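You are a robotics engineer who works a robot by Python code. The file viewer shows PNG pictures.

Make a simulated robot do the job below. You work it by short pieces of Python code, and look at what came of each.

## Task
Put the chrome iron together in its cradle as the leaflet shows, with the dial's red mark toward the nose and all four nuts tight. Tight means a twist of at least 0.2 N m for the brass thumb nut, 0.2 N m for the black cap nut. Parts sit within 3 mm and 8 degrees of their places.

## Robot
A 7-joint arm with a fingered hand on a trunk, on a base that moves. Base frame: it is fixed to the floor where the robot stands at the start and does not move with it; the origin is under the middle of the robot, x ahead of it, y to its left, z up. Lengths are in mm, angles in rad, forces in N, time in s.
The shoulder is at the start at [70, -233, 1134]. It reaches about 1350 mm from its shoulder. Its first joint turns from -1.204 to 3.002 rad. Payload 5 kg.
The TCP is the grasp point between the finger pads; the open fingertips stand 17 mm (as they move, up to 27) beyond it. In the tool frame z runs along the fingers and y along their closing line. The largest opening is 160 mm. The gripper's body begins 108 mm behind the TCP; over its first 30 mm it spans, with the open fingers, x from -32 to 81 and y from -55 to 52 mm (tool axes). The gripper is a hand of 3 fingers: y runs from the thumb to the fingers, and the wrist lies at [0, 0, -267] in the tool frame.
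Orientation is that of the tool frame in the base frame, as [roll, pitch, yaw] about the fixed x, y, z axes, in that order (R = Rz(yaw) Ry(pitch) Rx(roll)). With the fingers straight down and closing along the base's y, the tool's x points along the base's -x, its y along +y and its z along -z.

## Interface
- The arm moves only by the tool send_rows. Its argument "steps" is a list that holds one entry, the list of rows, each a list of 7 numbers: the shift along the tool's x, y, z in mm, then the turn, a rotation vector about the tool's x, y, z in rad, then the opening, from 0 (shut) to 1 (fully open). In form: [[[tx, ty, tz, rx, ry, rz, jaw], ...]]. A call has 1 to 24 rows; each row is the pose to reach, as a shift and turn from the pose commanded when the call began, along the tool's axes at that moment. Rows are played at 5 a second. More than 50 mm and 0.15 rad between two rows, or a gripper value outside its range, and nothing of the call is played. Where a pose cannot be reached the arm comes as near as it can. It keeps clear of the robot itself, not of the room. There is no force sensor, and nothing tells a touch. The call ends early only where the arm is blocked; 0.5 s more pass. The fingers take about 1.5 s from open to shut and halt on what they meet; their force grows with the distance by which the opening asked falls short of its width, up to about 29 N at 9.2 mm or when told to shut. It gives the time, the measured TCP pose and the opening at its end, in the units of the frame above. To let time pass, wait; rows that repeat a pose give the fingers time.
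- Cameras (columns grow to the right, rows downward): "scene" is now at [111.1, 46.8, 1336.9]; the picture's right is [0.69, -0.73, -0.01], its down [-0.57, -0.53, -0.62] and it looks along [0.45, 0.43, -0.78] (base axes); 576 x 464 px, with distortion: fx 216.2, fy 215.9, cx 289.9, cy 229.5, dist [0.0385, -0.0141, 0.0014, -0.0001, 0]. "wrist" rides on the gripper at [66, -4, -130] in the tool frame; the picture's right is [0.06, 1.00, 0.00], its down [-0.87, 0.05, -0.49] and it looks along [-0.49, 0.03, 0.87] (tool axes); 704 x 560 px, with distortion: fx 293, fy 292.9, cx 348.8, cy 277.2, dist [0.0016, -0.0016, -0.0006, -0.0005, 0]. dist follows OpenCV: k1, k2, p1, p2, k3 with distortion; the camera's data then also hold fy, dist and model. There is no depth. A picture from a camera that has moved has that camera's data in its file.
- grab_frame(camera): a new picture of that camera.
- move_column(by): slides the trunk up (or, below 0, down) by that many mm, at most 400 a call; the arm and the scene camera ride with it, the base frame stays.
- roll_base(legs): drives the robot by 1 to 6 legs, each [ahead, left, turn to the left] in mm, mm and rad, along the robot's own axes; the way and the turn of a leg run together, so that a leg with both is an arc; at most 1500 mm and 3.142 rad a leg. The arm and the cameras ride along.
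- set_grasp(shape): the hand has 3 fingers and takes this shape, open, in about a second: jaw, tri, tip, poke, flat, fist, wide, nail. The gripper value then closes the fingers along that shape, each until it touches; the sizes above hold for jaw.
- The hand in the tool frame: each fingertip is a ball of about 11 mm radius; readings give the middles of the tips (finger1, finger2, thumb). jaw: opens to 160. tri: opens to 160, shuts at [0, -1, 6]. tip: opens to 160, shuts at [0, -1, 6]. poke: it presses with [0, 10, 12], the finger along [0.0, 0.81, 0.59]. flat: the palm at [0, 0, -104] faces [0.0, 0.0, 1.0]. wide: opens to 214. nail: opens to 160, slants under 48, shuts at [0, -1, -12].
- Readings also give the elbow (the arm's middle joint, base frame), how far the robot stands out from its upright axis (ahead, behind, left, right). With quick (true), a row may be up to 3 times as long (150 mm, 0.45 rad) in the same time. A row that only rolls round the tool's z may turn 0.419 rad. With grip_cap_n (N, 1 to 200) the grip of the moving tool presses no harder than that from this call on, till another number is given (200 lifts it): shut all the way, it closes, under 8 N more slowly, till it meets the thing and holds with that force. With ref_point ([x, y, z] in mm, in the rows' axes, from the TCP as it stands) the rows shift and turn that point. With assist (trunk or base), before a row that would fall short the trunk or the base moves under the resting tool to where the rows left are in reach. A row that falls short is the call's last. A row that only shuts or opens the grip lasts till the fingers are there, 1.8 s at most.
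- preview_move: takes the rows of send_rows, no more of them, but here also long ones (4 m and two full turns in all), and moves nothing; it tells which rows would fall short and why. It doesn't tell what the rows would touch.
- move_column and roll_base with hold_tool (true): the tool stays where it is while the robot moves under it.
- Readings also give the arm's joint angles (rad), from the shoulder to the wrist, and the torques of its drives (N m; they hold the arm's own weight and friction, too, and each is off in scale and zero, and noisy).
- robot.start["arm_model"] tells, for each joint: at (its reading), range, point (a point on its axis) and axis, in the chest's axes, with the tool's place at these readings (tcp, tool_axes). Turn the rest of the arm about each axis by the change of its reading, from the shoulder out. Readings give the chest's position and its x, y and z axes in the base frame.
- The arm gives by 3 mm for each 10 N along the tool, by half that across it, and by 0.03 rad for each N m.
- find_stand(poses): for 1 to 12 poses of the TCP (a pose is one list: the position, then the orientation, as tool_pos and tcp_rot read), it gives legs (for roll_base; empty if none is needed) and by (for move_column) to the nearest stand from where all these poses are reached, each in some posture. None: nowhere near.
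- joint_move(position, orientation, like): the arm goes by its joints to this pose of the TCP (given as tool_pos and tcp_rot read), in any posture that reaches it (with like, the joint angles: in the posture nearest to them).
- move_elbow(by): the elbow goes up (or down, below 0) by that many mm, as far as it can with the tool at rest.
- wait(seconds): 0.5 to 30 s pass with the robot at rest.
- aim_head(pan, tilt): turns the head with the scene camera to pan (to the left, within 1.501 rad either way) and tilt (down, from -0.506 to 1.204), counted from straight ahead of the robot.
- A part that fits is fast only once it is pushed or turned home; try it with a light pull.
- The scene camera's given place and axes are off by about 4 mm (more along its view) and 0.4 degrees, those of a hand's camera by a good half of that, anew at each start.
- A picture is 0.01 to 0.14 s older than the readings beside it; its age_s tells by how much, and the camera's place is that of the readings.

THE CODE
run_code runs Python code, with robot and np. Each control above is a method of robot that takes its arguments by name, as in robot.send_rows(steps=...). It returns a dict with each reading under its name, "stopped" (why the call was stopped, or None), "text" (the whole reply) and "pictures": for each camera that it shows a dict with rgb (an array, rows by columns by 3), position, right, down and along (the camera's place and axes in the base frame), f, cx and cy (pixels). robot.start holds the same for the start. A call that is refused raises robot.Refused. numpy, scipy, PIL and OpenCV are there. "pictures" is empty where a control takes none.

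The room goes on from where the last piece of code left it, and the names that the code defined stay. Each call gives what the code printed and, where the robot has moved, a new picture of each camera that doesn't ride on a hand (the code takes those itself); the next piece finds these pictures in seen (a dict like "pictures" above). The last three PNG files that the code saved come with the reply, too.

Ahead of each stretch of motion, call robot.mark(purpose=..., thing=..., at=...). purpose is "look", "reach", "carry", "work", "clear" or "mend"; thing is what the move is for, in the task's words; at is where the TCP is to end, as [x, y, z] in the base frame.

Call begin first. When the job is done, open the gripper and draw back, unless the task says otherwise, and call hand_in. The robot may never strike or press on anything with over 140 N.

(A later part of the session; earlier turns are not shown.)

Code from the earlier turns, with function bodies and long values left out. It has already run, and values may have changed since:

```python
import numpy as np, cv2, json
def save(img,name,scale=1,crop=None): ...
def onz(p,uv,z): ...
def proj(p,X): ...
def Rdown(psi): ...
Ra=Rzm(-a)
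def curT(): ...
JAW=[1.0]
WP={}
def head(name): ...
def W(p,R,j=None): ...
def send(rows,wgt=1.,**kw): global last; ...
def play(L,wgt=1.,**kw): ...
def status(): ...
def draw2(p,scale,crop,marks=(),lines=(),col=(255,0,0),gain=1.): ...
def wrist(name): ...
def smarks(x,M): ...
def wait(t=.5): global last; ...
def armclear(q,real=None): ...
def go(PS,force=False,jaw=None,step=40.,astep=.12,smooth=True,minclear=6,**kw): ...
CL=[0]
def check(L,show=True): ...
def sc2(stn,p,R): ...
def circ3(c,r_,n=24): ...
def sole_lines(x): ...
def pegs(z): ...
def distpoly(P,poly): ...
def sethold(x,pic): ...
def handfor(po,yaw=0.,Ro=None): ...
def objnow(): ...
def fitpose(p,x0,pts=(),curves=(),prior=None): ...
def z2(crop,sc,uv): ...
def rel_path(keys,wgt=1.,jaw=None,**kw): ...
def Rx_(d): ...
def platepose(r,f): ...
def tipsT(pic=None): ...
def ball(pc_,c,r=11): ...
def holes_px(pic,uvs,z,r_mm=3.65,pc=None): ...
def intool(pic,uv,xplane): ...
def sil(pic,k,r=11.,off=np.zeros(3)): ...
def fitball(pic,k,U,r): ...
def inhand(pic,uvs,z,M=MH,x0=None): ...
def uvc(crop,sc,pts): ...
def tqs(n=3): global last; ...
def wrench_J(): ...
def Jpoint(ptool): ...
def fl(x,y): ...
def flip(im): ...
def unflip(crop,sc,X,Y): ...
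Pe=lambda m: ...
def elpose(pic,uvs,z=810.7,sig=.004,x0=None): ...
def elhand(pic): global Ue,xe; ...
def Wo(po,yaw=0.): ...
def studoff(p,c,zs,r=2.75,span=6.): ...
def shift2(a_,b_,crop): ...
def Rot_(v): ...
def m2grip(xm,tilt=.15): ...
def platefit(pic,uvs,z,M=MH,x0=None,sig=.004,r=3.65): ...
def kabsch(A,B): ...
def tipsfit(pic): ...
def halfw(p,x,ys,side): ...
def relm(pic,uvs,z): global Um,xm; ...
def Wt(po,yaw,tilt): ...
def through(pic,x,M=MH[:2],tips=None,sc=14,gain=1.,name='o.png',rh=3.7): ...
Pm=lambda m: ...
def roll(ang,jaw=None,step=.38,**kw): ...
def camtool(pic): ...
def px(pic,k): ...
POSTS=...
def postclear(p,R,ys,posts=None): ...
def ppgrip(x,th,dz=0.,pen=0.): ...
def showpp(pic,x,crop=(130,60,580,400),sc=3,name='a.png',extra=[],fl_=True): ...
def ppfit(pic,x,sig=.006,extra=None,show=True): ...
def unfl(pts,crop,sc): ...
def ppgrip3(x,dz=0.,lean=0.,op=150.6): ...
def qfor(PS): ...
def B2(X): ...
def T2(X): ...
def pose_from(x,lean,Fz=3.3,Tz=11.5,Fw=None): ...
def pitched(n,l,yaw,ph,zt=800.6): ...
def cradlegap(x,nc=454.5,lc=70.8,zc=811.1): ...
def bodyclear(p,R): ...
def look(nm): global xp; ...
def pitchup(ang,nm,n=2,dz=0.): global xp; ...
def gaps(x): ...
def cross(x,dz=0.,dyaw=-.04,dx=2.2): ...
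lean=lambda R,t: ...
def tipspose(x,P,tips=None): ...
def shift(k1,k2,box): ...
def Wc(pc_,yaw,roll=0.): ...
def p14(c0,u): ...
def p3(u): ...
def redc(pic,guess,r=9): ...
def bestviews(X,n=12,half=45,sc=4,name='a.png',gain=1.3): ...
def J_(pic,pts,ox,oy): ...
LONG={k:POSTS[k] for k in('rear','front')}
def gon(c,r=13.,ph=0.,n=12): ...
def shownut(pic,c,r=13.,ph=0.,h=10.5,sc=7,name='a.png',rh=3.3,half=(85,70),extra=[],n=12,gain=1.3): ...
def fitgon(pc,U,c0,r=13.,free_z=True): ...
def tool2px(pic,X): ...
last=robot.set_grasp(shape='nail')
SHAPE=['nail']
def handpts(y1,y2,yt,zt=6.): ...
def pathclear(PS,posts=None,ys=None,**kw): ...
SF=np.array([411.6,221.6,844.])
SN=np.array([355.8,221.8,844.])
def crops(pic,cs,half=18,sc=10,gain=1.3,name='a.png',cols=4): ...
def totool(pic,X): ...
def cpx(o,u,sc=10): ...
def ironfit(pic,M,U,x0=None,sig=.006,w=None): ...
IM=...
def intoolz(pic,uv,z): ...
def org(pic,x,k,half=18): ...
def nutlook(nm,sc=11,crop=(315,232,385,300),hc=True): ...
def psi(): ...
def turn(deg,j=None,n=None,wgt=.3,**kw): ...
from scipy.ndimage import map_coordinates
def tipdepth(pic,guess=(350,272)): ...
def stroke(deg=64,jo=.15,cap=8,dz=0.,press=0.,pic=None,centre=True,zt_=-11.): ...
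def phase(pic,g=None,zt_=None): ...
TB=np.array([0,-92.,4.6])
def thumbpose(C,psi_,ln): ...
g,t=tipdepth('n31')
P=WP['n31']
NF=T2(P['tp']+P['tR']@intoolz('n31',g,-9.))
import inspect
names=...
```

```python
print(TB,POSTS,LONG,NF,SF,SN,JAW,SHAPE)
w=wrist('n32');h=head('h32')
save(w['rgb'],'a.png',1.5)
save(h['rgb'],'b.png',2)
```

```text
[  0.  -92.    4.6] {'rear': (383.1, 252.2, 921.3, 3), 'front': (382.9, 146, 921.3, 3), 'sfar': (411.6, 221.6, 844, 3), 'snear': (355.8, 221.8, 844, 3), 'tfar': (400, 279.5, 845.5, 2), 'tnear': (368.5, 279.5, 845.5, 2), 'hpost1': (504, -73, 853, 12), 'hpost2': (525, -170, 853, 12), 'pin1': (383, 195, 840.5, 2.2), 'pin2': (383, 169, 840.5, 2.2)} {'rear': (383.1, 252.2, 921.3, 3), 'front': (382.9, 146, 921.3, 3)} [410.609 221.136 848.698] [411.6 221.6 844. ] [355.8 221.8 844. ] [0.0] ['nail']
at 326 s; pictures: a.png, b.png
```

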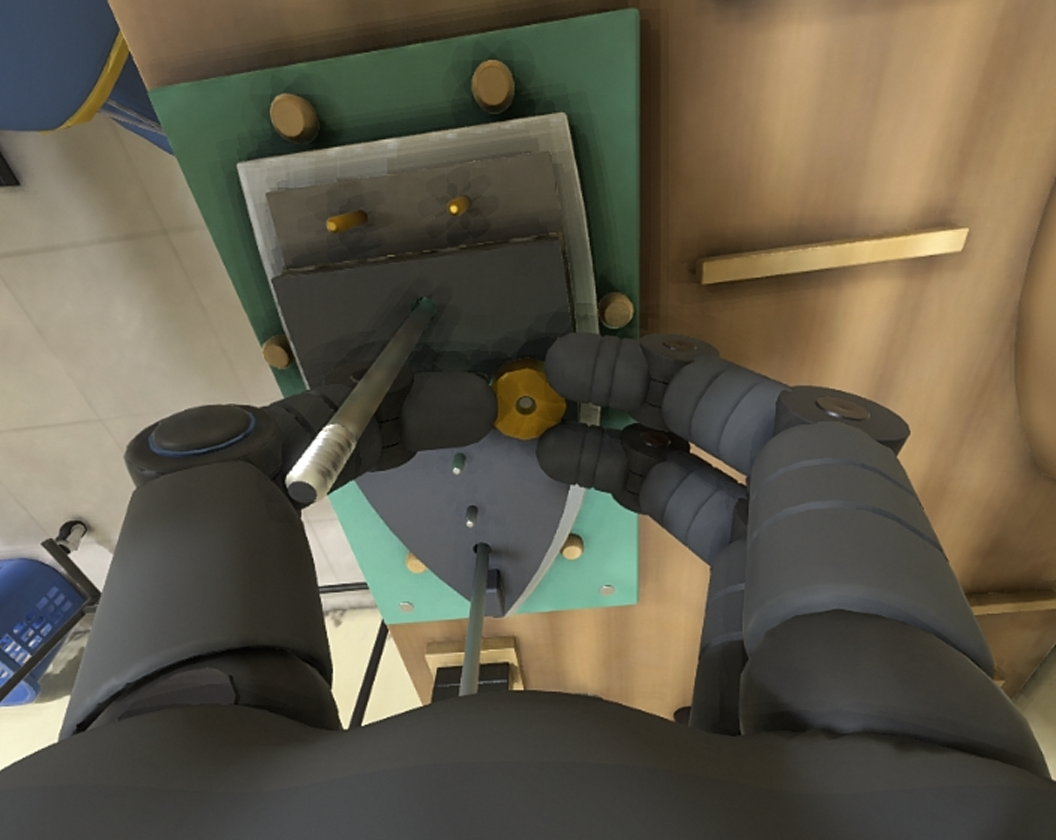

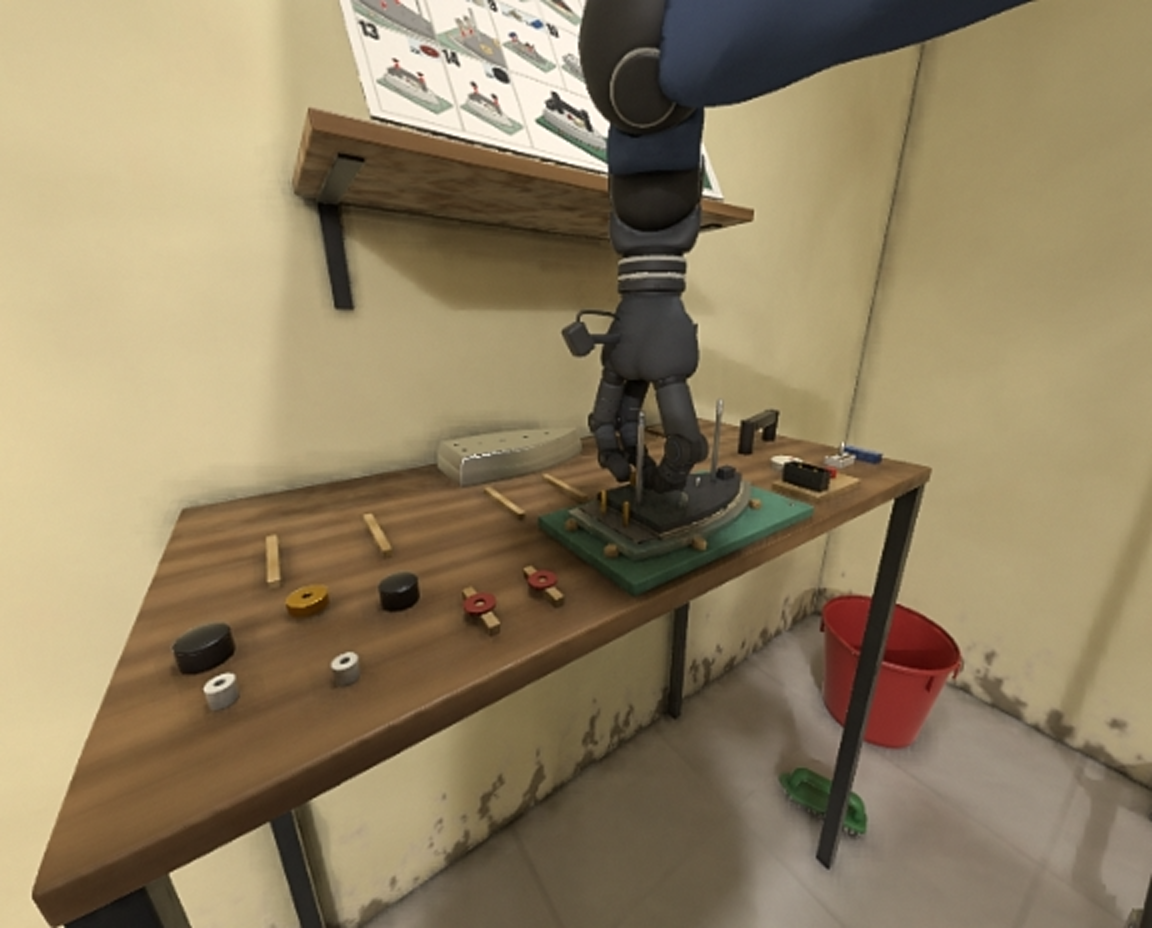

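```python
def thumbj(C,psi_,ln,j):
    R=Rdown(np.radians(psi_));R=Rot_(R[:,0]*ln)@R
    tb=np.array([0,-(12+80*j),4.6 if j>=.41 else (-13.5 if j<=.3 else np.interp(j,[.3,.41],[-13.5,4.6]))])
    return W(np.array(C,float)-R@tb,R,j)
p,R=curT();p=T2(p);R=Ra.T@R
NF2=np.array([410.4,221.2])
def rimpt(C,ang,r,z): return np.r_[C[:2]+r*np.array([np.cos(np.radians(ang)),np.sin(np.radians(ang))]),z]
a0=180-11
PS=[W(p+[0,0,1],R,.17),W(p+[1,-3,16],R,.19),W(p+[3,-5,30],Rdown(np.radians(-14)),.22),
    thumbj(rimpt(NF2,a0+8,29,866),-17,-.05,.45),thumbj(rimpt(NF2,a0+8,28,862),-20,-.15,.8),thumbj(rimpt(NF2,a0+8,27.5,856),-20,-.2,1),thumbj(rimpt(NF2,a0+8,27.5,845.5),-20,-.2,1)]
PO={k:v for k,v in POSTS.items() if k!='sfar'};PO['nut']=(NF2[0],NF2[1],847.5,13)
L=pathclear(PS,PO,step=14.)
for p_,R_,j in L:
    y=11+80*j;o=postclear(T2(p_),Ra.T@R_,(y,y,y+1),PO);print(T2(p_).round(1),round(j,2),{k:v[0] for k,v in o.items() if v[0]<12})
```

```text
{'rear': (8.3, 51, 0), 'snear': (7.6, 41, 0), 'pin1': (14.1, 36, 9), 'nut': (-2.4, 36, 0)}
rows 10 err 0.0 clear min 62 end 63 q end [ 2.58  0.24 -1.81  1.79 -1.22  0.78  2.65] | every row is in reach
[409.3 221.5 839.9] 0.08 {'rear': 8.2, 'snear': 8.1, 'nut': -3.2}
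[409.5 220.8 844.4] 0.18 {'rear': 10.0, 'snear': 9.4, 'nut': 5.5}
[410.7 218.  859.8] 0.2 {}
[413.3 215.8 870.4] 0.25 {}
[424.2 210.1 872.5] 0.41 {'rear': 10.7, 'nut': 11.6}
[435.5 204.7 874.9] 0.57 {'rear': 10.0, 'nut': 11.2}
[447.2 199.3 877.2] 0.73 {'rear': 9.0, 'nut': 9.4}
[460.2 194.4 878.4] 0.89 {'rear': 10.4, 'nut': 5.2}
[466.8 192.1 876.9] 1.0 {'nut': 3.4}
[466.8 192.1 868.3] 1.0 {'nut': 1.7}
at 326 s; pictures: scene
```

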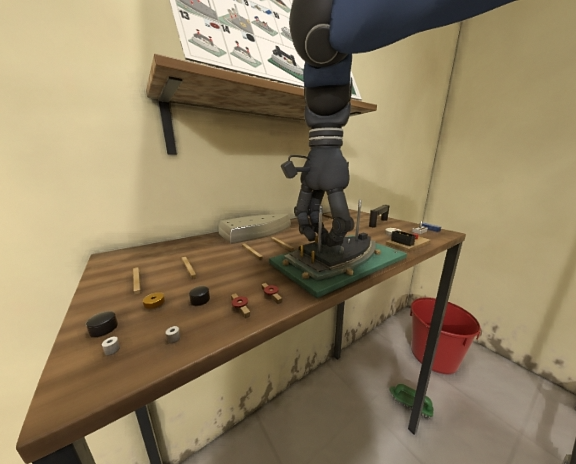

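```python
PS=[W(p+[0,0,1],R,.18),W(p+[1,-3,16],R,.19),W(p+[3,-5,31],Rdown(np.radians(-14)),.22),
    thumbj(rimpt(NF2,a0+8,29,869),-17,-.05,.45),thumbj(rimpt(NF2,a0+8,28,866),-20,-.15,.8),thumbj(rimpt(NF2,a0+8,27.5,863),-20,-.2,1)]
robot.mark(purpose='work',thing='first brass thumb nut',at=PS[-1][0].tolist())
send([[0,0,0,0,0,0,.18]],grip_cap_n=200)
go(PS[1:],step=9.)
wait(.5)
print(last['fingertips'],tipsT().round(1))
w=wrist('o1');save(w['rgb'],'a.png',1.5)
```

```text
rows 12 err 0.0 clear min 61 end 61 q end [ 2.6   0.24 -1.82  1.76 -1.24  0.81  2.62] | every row is in reach
t 330.7 tcp [466.6 191.5 885.6] z [ 0.18  -0.07  -0.981] y [ 0.921 -0.337  0.193] meas-cmd [ 0.6 -0.4 -0.8] [-0.4  4.4 -0.9] open 130.1 
   q [2.616, 0.229, -1.84, 1.758, -1.218, 0.826, 2.623] tq [35.34, 6.68, 12.76, -12.64, 0.11, -0.43, 0.03] clear 59 
331.4 opening 159.9 tips [[15.6, 90.0, 5.3], [-15.4, 89.9, 6.6], [-0.1, -92.8, 5.0]] tq [35.04, 7.95, 12.41, -12.63, 0.37, -0.34, 0.01] [466.5 191.4 885.6]
[[15.6, 90.0, 5.3], [-15.4, 89.9, 6.6], [-0.1, -92.8, 5.0]] [[555.8 175.3 897.9]
 [545.2 146.1 896.7]
 [382.  222.2 862.6]]
at 331 s; pictures: scene, a.png
```

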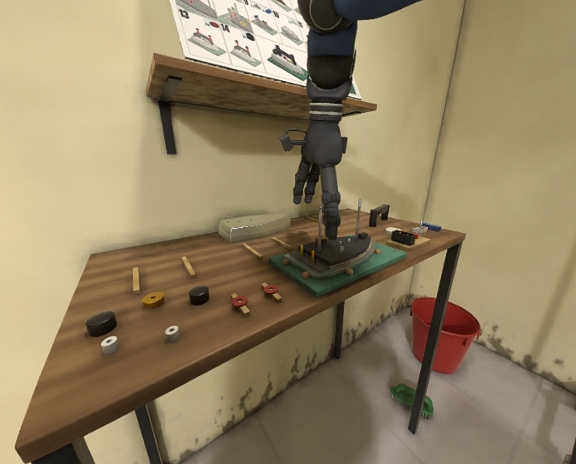

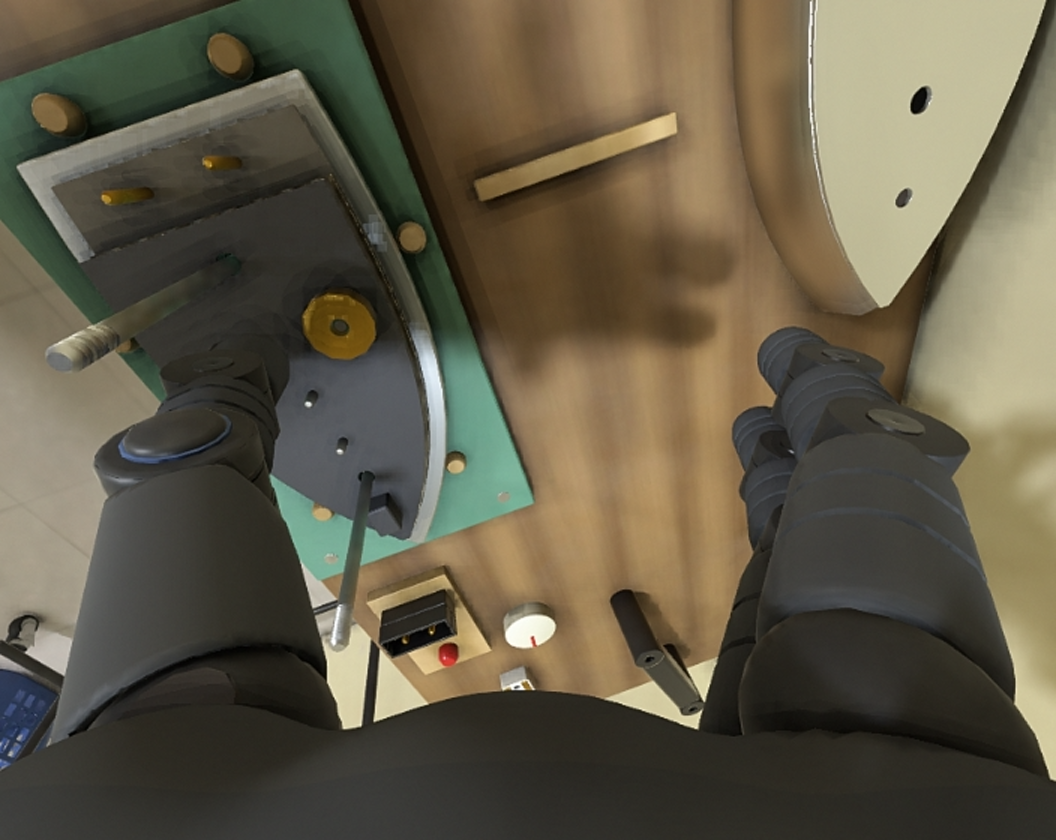

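```python
x0=np.r_[383.1,252.2,831,0,0,-.003]
IM['nf']=(28,-30,16.5)
ks=['rt','ft','rb','p1','p2','nf']
OG={k:org('o1',x0,k,18 if k!='nf' else 18) for k in ks}
crops('o1',[OG[k]+18 for k in ks],cols=3,sc=11)
print(OG)
```

```text
{'rt': array([ 16, 220]), 'ft': array([205, 413]), 'rb': array([134, 155]), 'p1': array([187, 249]), 'p2': array([208, 281]), 'nf': array([206, 199])}
at 331 s; pictures: a.png
```

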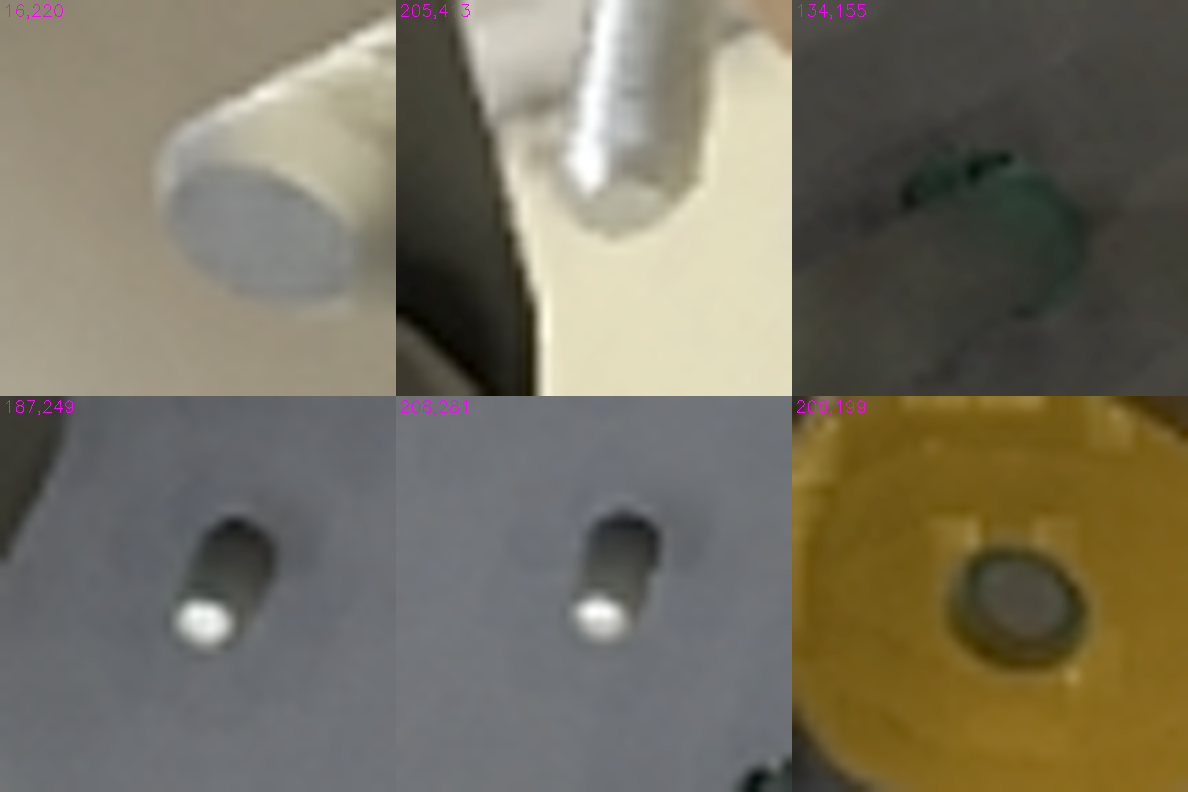

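```python
def cpx2(o,u,i,cols,sc,half=18):
    w=2*half*sc;return (np.array(u,float)-[i%cols*w,i//cols*w]+.5)/sc-.5+o
UU={'rt':(262,233),'ft':(617,207),'rb':(995,238),'p1':(204,624),'p2':(598,619),'nf':(1018,608)}
U=[cpx2(OG[k],UU[k],i,3,11) for i,k in enumerate(ks)]
x=ironfit('o1',[IM[k] for k in ks],U,w=[.5,1,.3,1,1,1]);print(T2(smarks(x,[IM['nf']])))
pc=camtool('o1')
print(T2(onz(pc,U[-1],846.5)))
save(draw2(WP['o1'],9,(185,175,270,260),gain=1.4),'a.png')
```

```text
o1 iron [382.86  251.053 830.76   -0.001   0.01   -0.005] res [[0.6, -0.4], [-0.0, 0.6], [1.3, -0.6], [0.5, -0.6], [0.3, -0.6], [-1.1, 0.7]]
[[410.872 220.924 847.002]]
[411.417 220.95  846.5  ]
at 331 s; pictures: a.png
```

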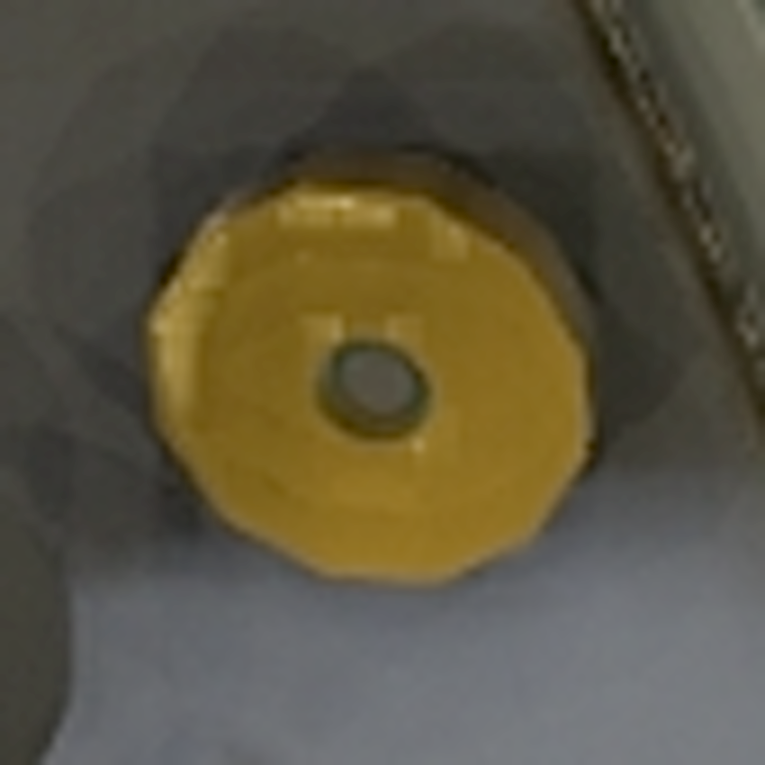

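```python
NF3=np.array([411.0,221.0])
def orbitL(C,a_start,turns,r,z,lead=None,out=None,nper=16,sgn=-1):
    p,R=curT();tb=np.array(last['fingertips'][2]);L=[];T=tipsT()[2]
    add=lambda X:L.append((B2(X)-R@tb,R,JAW[0]))
    for X in (lead or []): add(X)
    n=int(round(turns*nper))
    for i in range(1,n+1):
        ang=a_start+sgn*360*turns*i/n;u=i/n
        add(rimpt(C,ang,np.interp(u,np.linspace(0,1,len(np.atleast_1d(r))),np.atleast_1d(r)),np.interp(u,np.linspace(0,1,len(np.atleast_1d(z))),np.atleast_1d(z))))
    for X in (out or []): add(X)
    return L
def Lclear(L,PO):
    o={}
    for i,(p_,R_,j) in enumerate(L):
        y=11+80*j
        for k,v in postclear(T2(p_),Ra.T@R_,(y,y,y+1),PO).items():
            if k not in o or v[0]<o[k][0]:o[k]=(v[0],v[1],i)
    print({k:v for k,v in o.items() if v[0]<30});return check(L)
L=orbitL(NF3,172,1.0,23.2,844.8,lead=[rimpt(NF3,178,28,857),rimpt(NF3,178,27.5,849),rimpt(NF3,178,26.5,845),rimpt(NF3,172,23.4,844.8)])
if Lclear(L,PO) and CL[0]>5:
    play(L,wgt=.3);status();print(last['fingertips'],tipsT().round(1))
    w=wrist('o2');u=np.round(proj(camtool('o2'),B2([411,221,846]))).astype(int)
    save(draw2(WP['o2'],9,(u[0]-55,u[1]-42,u[0]+40,u[1]+42),gain=1.4),'a.png')
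```

```text
{'rear': (3.9, 41, 5), 'snear': (14.2, 36, 1), 'tfar': (22.9, 37, 6), 'pin1': (2.2, 36, 17), 'pin2': (22.3, 36, 16), 'nut': (-3.9, 37, 19)}
rows 20 err 0.0 clear min 10 end 56 q end [ 2.59  0.22 -1.84  1.78 -1.2   0.8   2.65] | every row is in reach
t 335.7 tcp [472.1 194.3 869.3] z [ 0.182 -0.07  -0.981] y [ 0.922 -0.336  0.195] meas-cmd [0.1 0.3 0.6] [-0.3  1.9  1. ] open 159.8 
   q [2.601, 0.227, -1.843, 1.78, -1.187, 0.798, 2.656] tq [34.74, 8.33, 12.86, -14.07, 0.36, -0.28, -0.22] clear 57 
[[15.6, 90.0, 5.3], [-15.4, 89.9, 6.6], [-0.2, -92.8, 5.6]] [[561.4 178.4 881.6]
 [550.9 149.2 880.4]
 [387.6 224.8 845.7]]
at 336 s; pictures: scene, a.png
```

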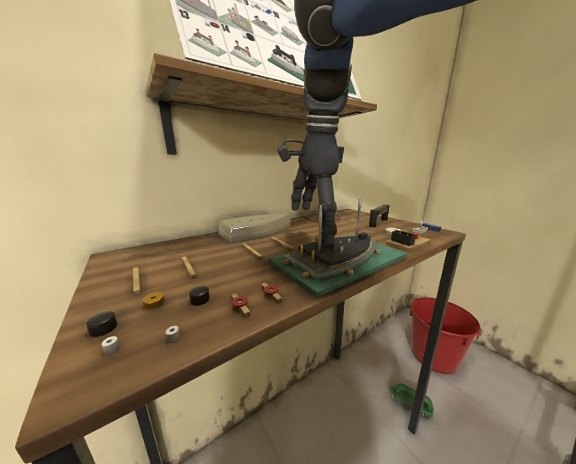

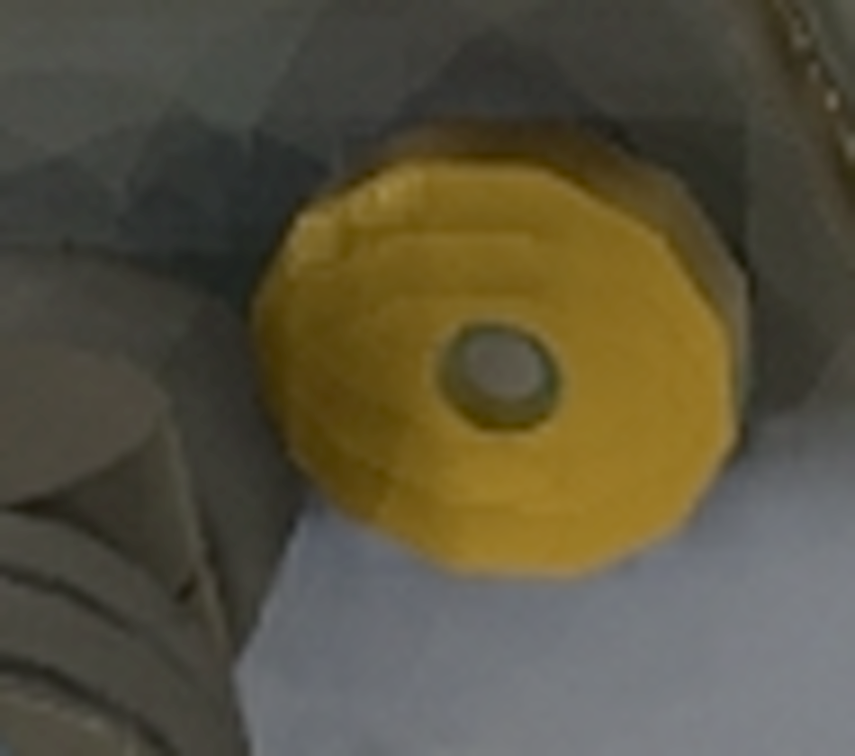

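```python
def blob(pic,g,half=5,mode='bright',it=3,thr=.5):
    im=WP[pic]['rgb'].astype(float);g=np.array(g,float)
    for _ in range(it):
        u=np.round(g).astype(int);s_=im[u[1]-half:u[1]+half+1,u[0]-half:u[0]+half+1].mean(2);yy,xx=np.mgrid[-half:half+1,-half:half+1]
        if mode!='bright': s_=-s_
        b=np.median(np.r_[s_[0],s_[-1],s_[:,0],s_[:,-1]]);w=np.clip(((s_-b)/(s_.max()-b)-thr+.2)/.4,0,1);g=u+[(w*xx).sum()/w.sum(),(w*yy).sum()/w.sum()]
    return g
def nutz(pic,side=1,show=True):
    pc=camtool(pic);x0=np.r_[383.0,251.5,831,0,0,-.005]
    U=[blob(pic,proj(pc,smarks(x0,[IM[k]]))) for k in('p1','p2')]
    P=[T2(onz(pc,u,840)) for u in U];d=np.mean([P[0]-T2(smarks(x0,[IM['p1']]))[0],P[1]-T2(smarks(x0,[IM['p2']]))[0]],0)
    C=T2(smarks(x0,[(28*side,-30,14)]))[0]+d;g,t=tipdepth(pic,proj(pc,B2(C)))
    zs=np.arange(835,852,.05);X=np.array([T2(onz(pc,g,z)) for z in zs]);e=np.hypot(*(X[:,:2]-C[:2]).T)
    print(pic,'pins',np.round(P,1)[:,:2].tolist(),'C',C.round(1),'nut top %.2f (miss %.2f)'%(zs[e.argmin()],e.min()),'tip off',t.round(2));return g,C
for k in('o1','o2'): nutz(k)
save(WP['o2']['rgb'],'a.png',1.5)
```

```text
o1 pins [[382.4, 194.0], [382.4, 167.9]] C [410.6 220.8 845. ] nut top 843.95 (miss 0.31) tip off [ 0.38 -0.63]
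o2 pins [[381.9, 194.0], [382.1, 167.7]] C [410.2 220.7 845. ] nut top 843.40 (miss 0.11) tip off [ 0.92 -0.61]
at 336 s; pictures: a.png
```

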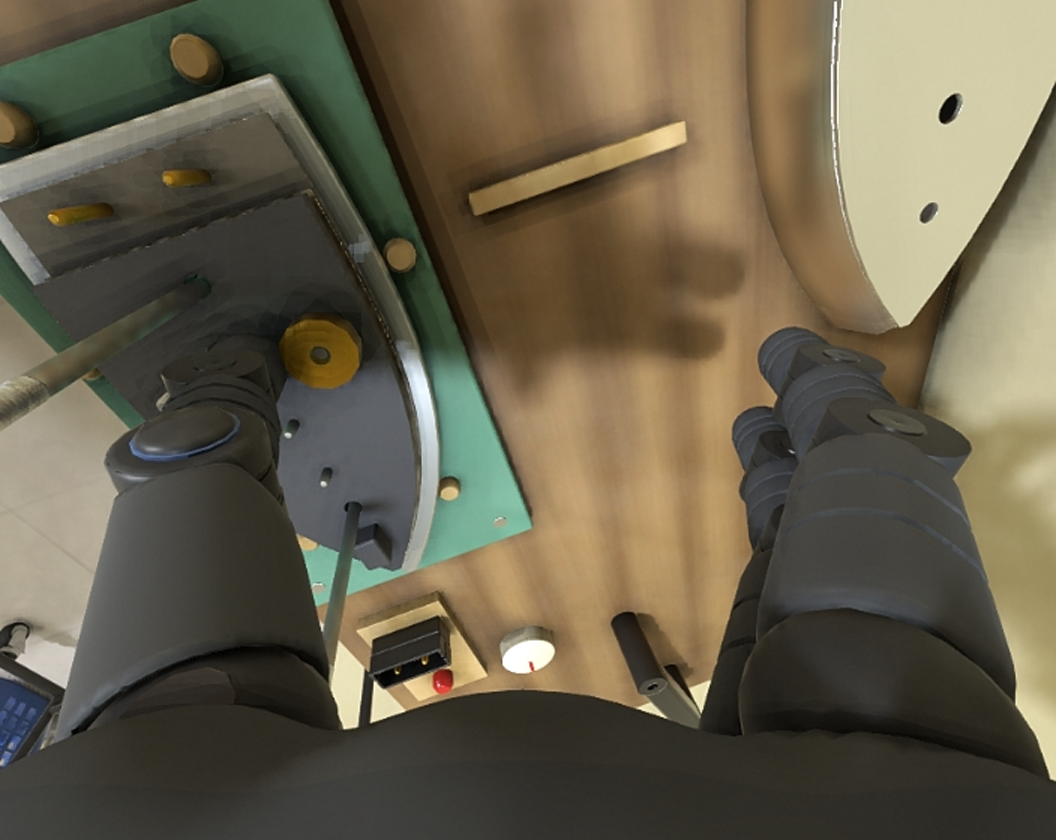

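```python
NF3=np.array([410.6,220.8])
T0=tipsT()[2].copy()
L=orbitL(NF3,170,1.0,[22.3,21.9,21.9,21.9,21.9,21.9,21.9,22.3],844.6,nper=18)
if Lclear(L,PO) and CL[0]>5:
    play(L,wgt=.3);status();print(last['fingertips'],tipsT().round(1))
    w=wrist('o3');nutz('o3');u=np.round(proj(camtool('o3'),B2([411,221,846]))).astype(int)
    save(np.hstack([draw2(WP[k],8,(u[0]-45,u[1]-42,u[0]+40,u[1]+62),gain=1.4) for k in('o2','o3')]),'a.png')
```

```text
{'rear': (4.6, 41, 1), 'snear': (19.0, 36, 17), 'tfar': (24.5, 37, 2), 'pin1': (3.4, 36, 14), 'pin2': (23.7, 36, 13), 'nut': (-4.4, 37, 0)}
rows 18 err 0.0 clear min 13 end 56 q end [ 2.6   0.23 -1.85  1.78 -1.18  0.8   2.66] | every row is in reach
t 339.7 tcp [472.8 193.2 868. ] z [ 0.182 -0.07  -0.981] y [ 0.922 -0.336  0.195] meas-cmd [-0.2 -0.6  0.4] [-0.1  1.4  0.3] open 159.8 
   q [2.594, 0.227, -1.84, 1.78, -1.192, 0.794, 2.653] tq [35.36, 7.96, 11.79, -13.05, 0.53, -0.51, -0.11] clear 56 
[[15.6, 90.0, 5.3], [-15.4, 89.9, 6.6], [0.4, -93.5, 4.2]] [[562.  177.2 880.3]
 [551.6 148.1 879.1]
 [387.5 224.6 845.6]]
o3 pins [[381.8, 193.7], [381.8, 167.5]] C [410.  220.5 845. ] nut top 843.10 (miss 0.28) tip off [ 0.66 -0.46]
at 340 s; pictures: scene, a.png
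```

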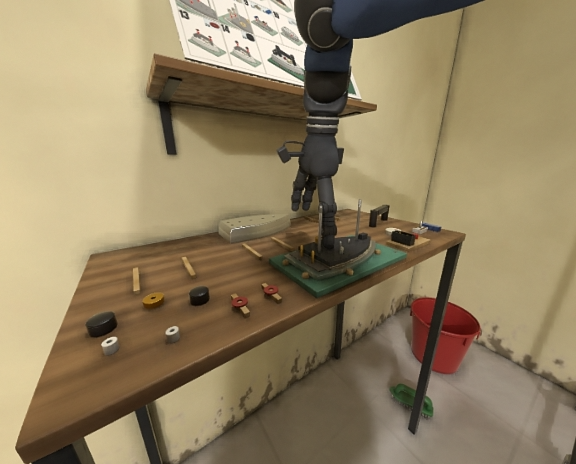

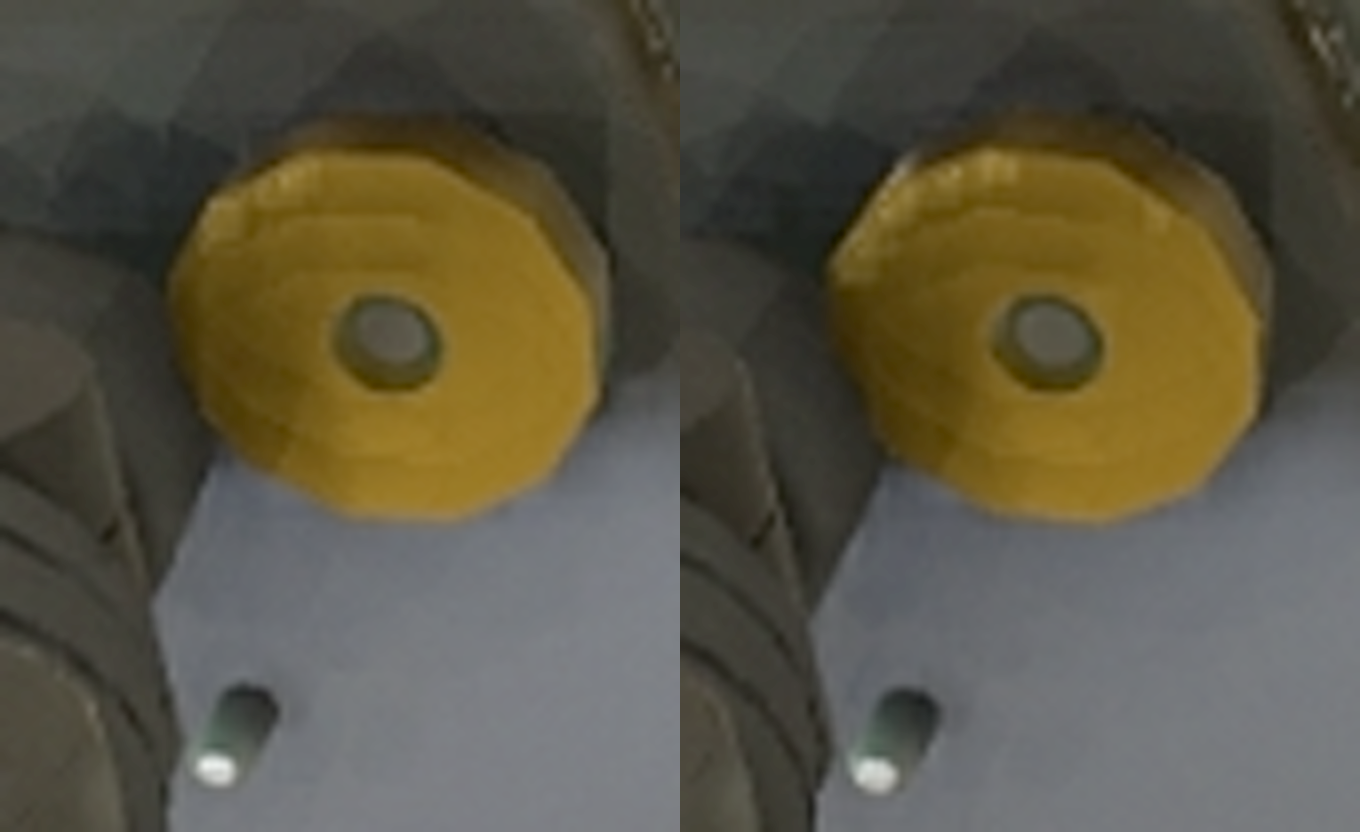

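```python
def phase2(pic,C=None,z=845.,r0=11.3,r1=14.4,rng=None):
    p=camtool(pic)
    if C is None:
        g,t=tipdepth(pic,proj(p,B2([410.6,220.6,845])));C=T2(onz(p,g,z))
    im=WP[pic]['rgb'].astype(float);Y=(im[...,0]-im[...,2]);out=[]
    for t in np.radians(np.arange(0,360,2.) if rng is None else rng):
        rr=np.arange(r0,r1,.05);uv=proj(p,B2(np.c_[C[0]+rr*np.cos(t),C[1]+rr*np.sin(t),np.full(len(rr),C[2])]));v_=map_coordinates(Y,[uv[:,1],uv[:,0]],order=3)
        g_=-np.gradient(v_);i=g_.argmax();w=np.clip(g_-g_[i]*.6,0,None);out.append((t,(w*rr).sum()/w.sum(),g_[i]))
    t,r,s=np.array(out).T;A=np.c_[np.ones(len(t)),np.cos(t),np.sin(t),np.cos(2*t),np.sin(2*t),np.cos(12*t),np.sin(12*t)];w=np.clip(s/np.median(s),0,1)**2
    for _ in range(5):
        co=np.linalg.lstsq(A*w[:,None],r*w,rcond=None)[0];e=r-A@co;w=np.clip(s/np.median(s),0,1)**2/np.sqrt(1+(e/.15)**2)
    return round(np.degrees(np.arctan2(co[6],co[5]))/12%30,1),round(np.hypot(co[5],co[6]),2),round(co[0],2)
for k in('o1','o2','o3'):print(k,phase2(k))
ang=170;ims=[]
for i in range(5):
    L=orbitL(NF3,ang,8/360,22.0,844.6,nper=45);ang-=8
    play(L,wgt=.3);k='o4_%d'%i;wrist(k);T=tipsT()[2];d=T[:2]-NF3
    print(k,'thumb ang %.1f r %.1f z %.1f'%(np.degrees(np.arctan2(d[1],d[0])),np.hypot(*d),T[2]),phase2(k),last['fingertips'][2])
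    u=np.round(proj(camtool(k),B2([411,221,846]))).astype(int);ims.append(draw2(WP[k],5,(u[0]-45,u[1]-42,u[0]+40,u[1]+42),gain=1.4))
ims.append(ims[0]*0)
save(np.vstack([np.hstack(ims[:3]),np.hstack(ims[3:])]),'a.png')
```

```text
o1 (np.float64(19.9), np.float64(0.16), np.float64(12.69))
o2 (np.float64(20.8), np.float64(0.16), np.float64(12.77))
o3 (np.float64(15.6), np.float64(0.16), np.float64(12.76))
o4_0 thumb ang 163.5 r 22.6 z 844.1 (np.float64(15.2), np.float64(0.14), np.float64(12.65)) [0.4, -93.5, 4.2]
o4_1 thumb ang 154.4 r 20.8 z 844.4 (np.float64(16.3), np.float64(0.14), np.float64(12.75)) [-0.4, -92.3, 5.4]
o4_2 thumb ang 145.4 r 21.9 z 846.1 (np.float64(11.0), np.float64(0.14), np.float64(12.73)) [0.0, -92.0, 4.8]
o4_3 thumb ang 136.4 r 22.3 z 845.2 (np.float64(8.6), np.float64(0.15), np.float64(12.73)) [0.0, -92.0, 4.8]
o4_4 thumb ang 131.2 r 23.3 z 843.3 (np.float64(0.8), np.float64(0.15), np.float64(12.58)) [0.0, -92.0, 4.8]
at 343 s; pictures: scene, a.png
```

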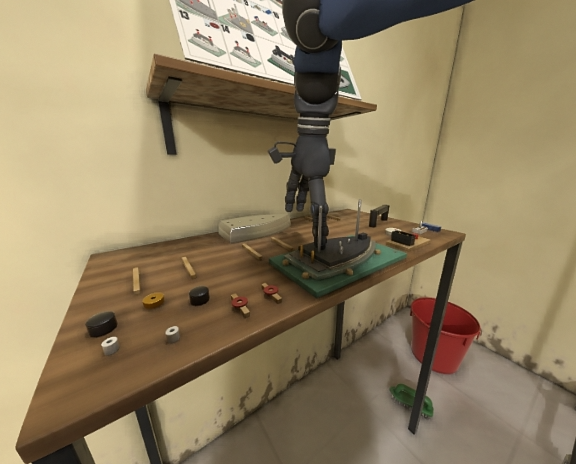

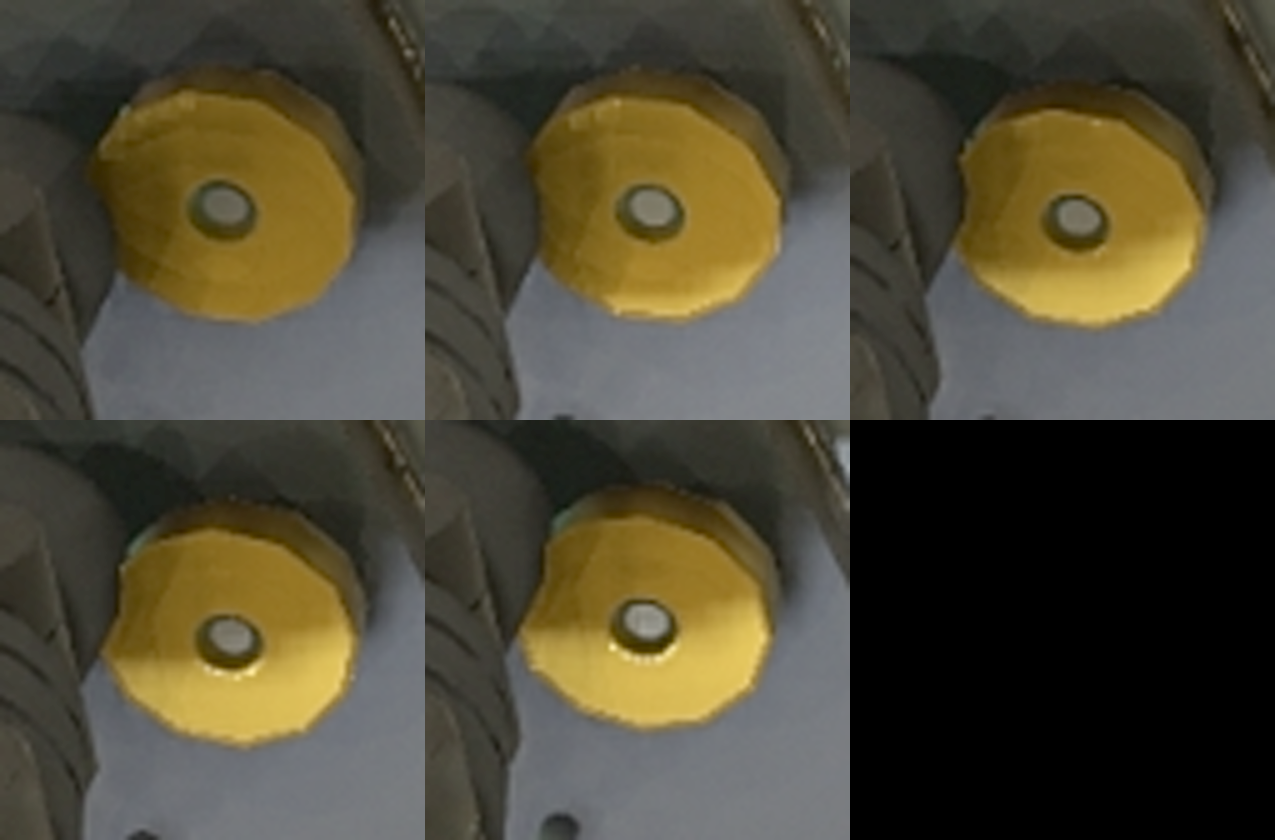

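```python
for k in ['o2','o3']+['o4_%d'%i for i in range(5)]:
    g,C=nutz(k);T=tipsT(k)[2];P=WP[k];Tn=T2(P['tp']+P['tR']@np.array([0,-92,4.8]))
    print('     thumb r %.1f (unbent %.1f) dz %.1f'%(np.hypot(*(T-C)[:2]),np.hypot(*(Tn-C)[:2]),T[2]-C[2]+14))
save(draw2(WP['o4_4'],4,(60,130,330,380),gain=1.5),'a.png')
save(draw2(WP['leaf'],2,(0,0,WP['leaf']['rgb'].shape[1],WP['leaf']['rgb'].shape[0])),'b.png')
```

```text
o2 pins [[381.9, 194.0], [382.1, 167.7]] C [410.2 220.7 845. ] nut top 843.40 (miss 0.11) tip off [ 0.92 -0.61]
     thumb r 23.0 (unbent 22.3) dz 14.7
o3 pins [[381.8, 193.7], [381.8, 167.5]] C [410.  220.5 845. ] nut top 843.10 (miss 0.28) tip off [ 0.66 -0.46]
     thumb r 22.9 (unbent 21.4) dz 14.6
o4_0 pins [[381.6, 194.4], [381.9, 167.9]] C [409.9 221.  845. ] nut top 844.05 (miss 0.19) tip off [ 0.59 -0.47]
     thumb r 21.9 (unbent 20.3) dz 13.1
o4_1 pins [[381.9, 194.0], [381.8, 167.7]] C [410.1 220.7 845. ] nut top 843.55 (miss 0.15) tip off [ 0.58 -0.34]
     thumb r 20.4 (unbent 20.3) dz 13.4
o4_2 pins [[380.8, 192.8], [380.7, 166.2]] C [408.9 219.4 845. ] nut top 843.30 (miss 0.24) tip off [ 0.46 -0.61]
     thumb r 21.4 (unbent 21.4) dz 15.1
o4_3 pins [[381.3, 193.0], [381.3, 166.8]] C [409.5 219.8 845. ] nut top 843.50 (miss 0.24) tip off [ 0.69 -0.38]
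     thumb r 22.2 (unbent 22.2) dz 14.2
o4_4 pins [[381.3, 195.0], [381.2, 168.6]] C [409.5 221.7 845. ] nut top 844.05 (miss 0.28) tip off [ 0.75 -0.25]
     thumb r 21.9 (unbent 21.9) dz 12.3
at 343 s; pictures: a.png, b.png
```

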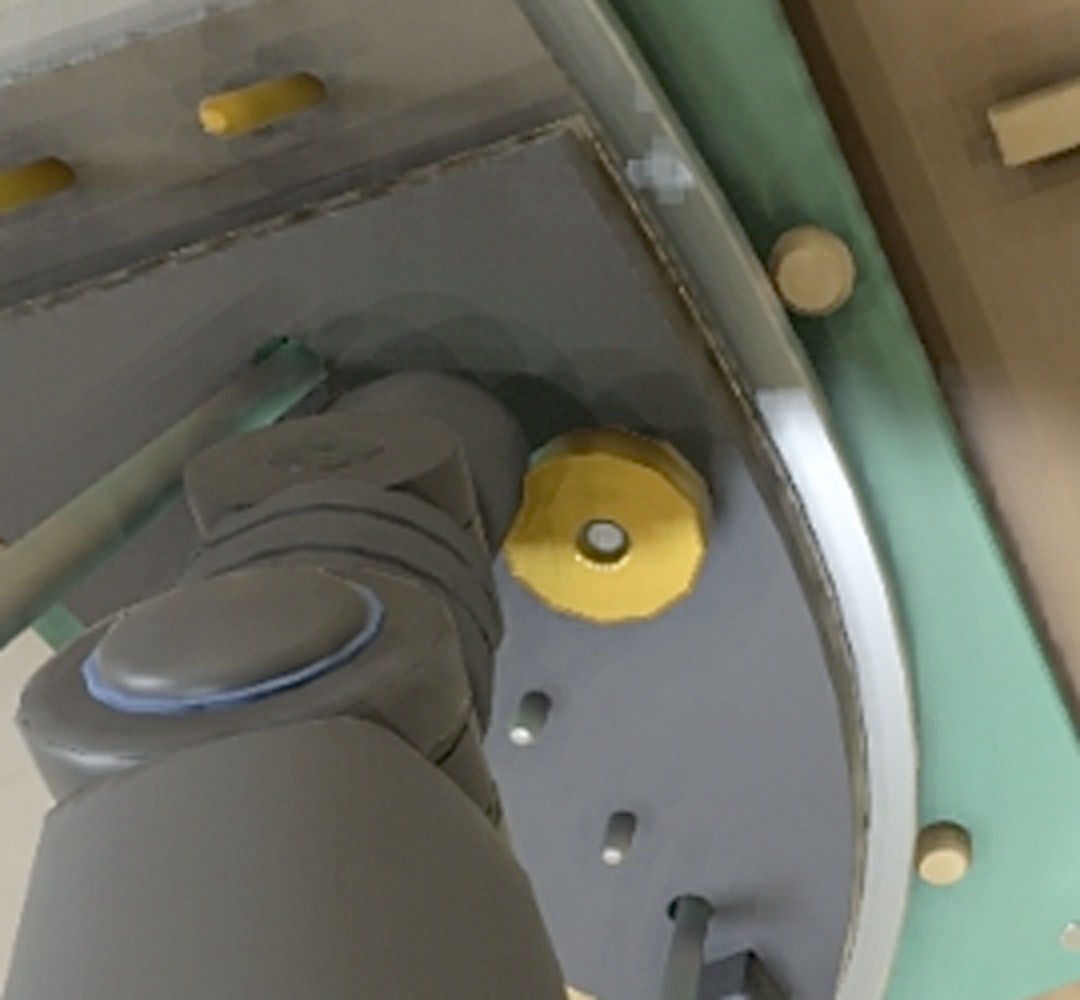

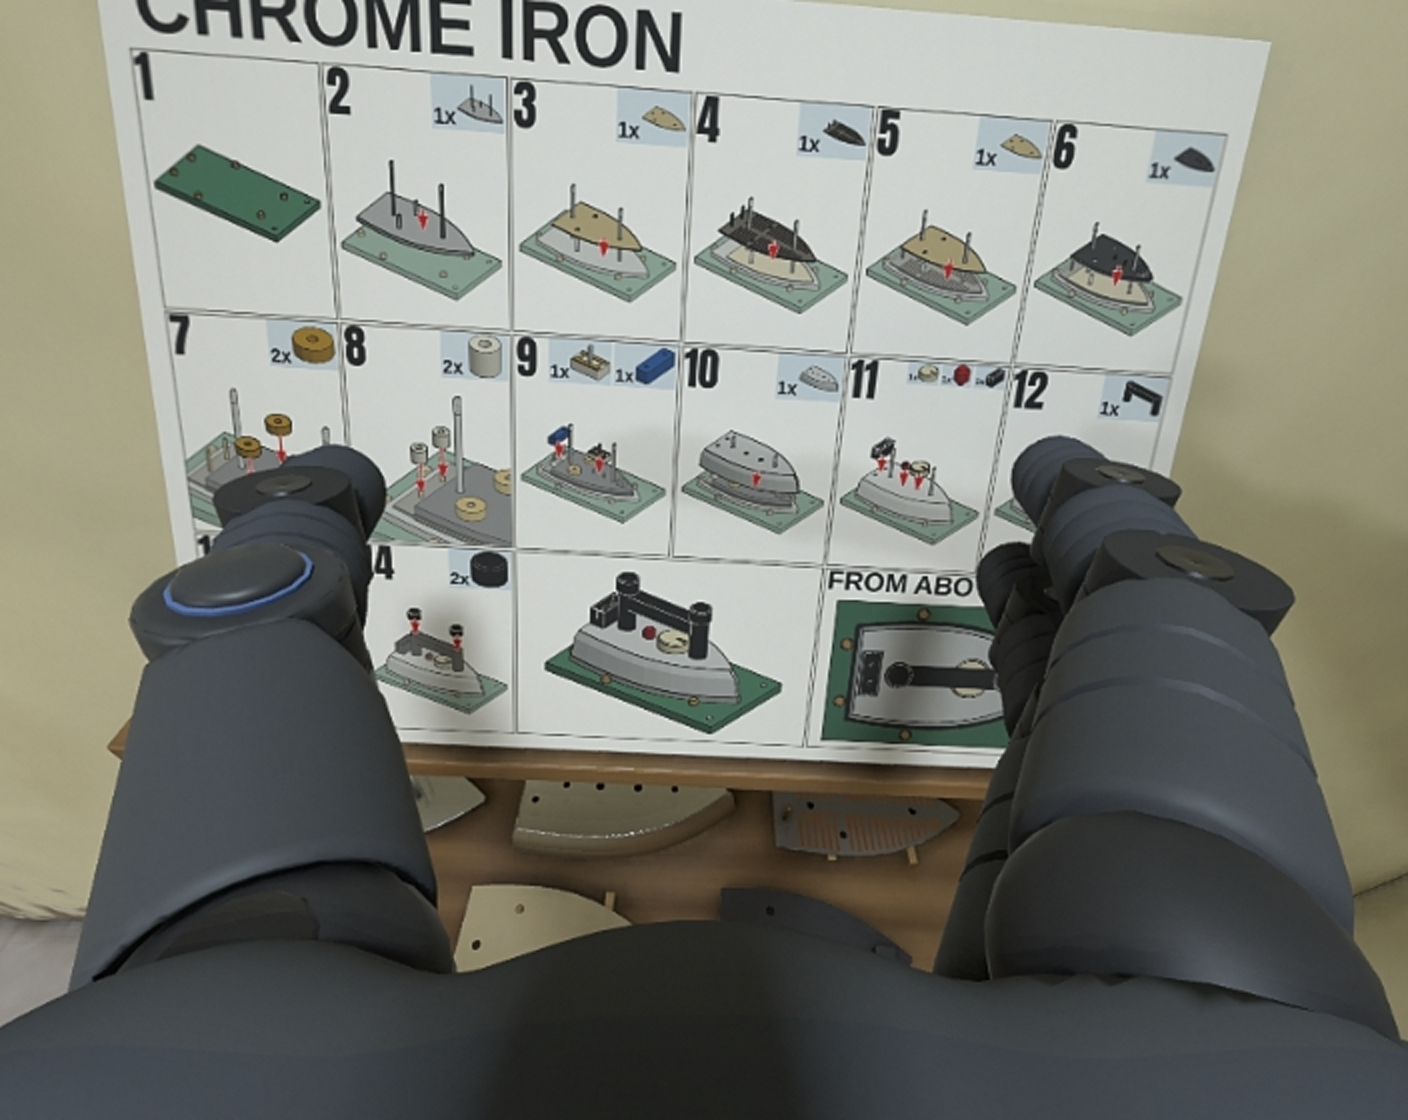

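```python
a1=draw2(WP['leaf'],10,(200,225,262,275),gain=1.0);a2=draw2(WP['leaf'],10,(135,158,175,208),gain=1.0)
save(np.hstack([a1,a2]),'a.png')
ims=[]
for k in('o4_4','o4_1'):
    pc=camtool(k);g,C=nutz(k);zt=843.6;c=T2(onz(pc,g,zt));ph=np.radians(phase2(k)[0])
    t=ph+np.arange(13)*np.pi/6;ring=lambda z:B2(np.c_[c[0]+13*np.cos(t),c[1]+13*np.sin(t),np.full(13,z)])
    u=np.round(g).astype(int)
    ims.append(np.vstack([draw2(pc,9,(u[0]-36,u[1]-38,u[0]+36,u[1]+26),lines=ln,gain=1.8) for ln in([],[ring(zt),ring(zt-9)[:6],ring(zt-12)[:6]])]))
save(np.hstack(ims),'b.png')
```

```text
o4_4 pins [[381.3, 195.0], [381.2, 168.6]] C [409.5 221.7 845. ] nut top 844.05 (miss 0.28) tip off [ 0.75 -0.25]
o4_1 pins [[381.9, 194.0], [381.8, 167.7]] C [410.1 220.7 845. ] nut top 843.55 (miss 0.15) tip off [ 0.58 -0.34]
at 343 s; pictures: a.png, b.png
```

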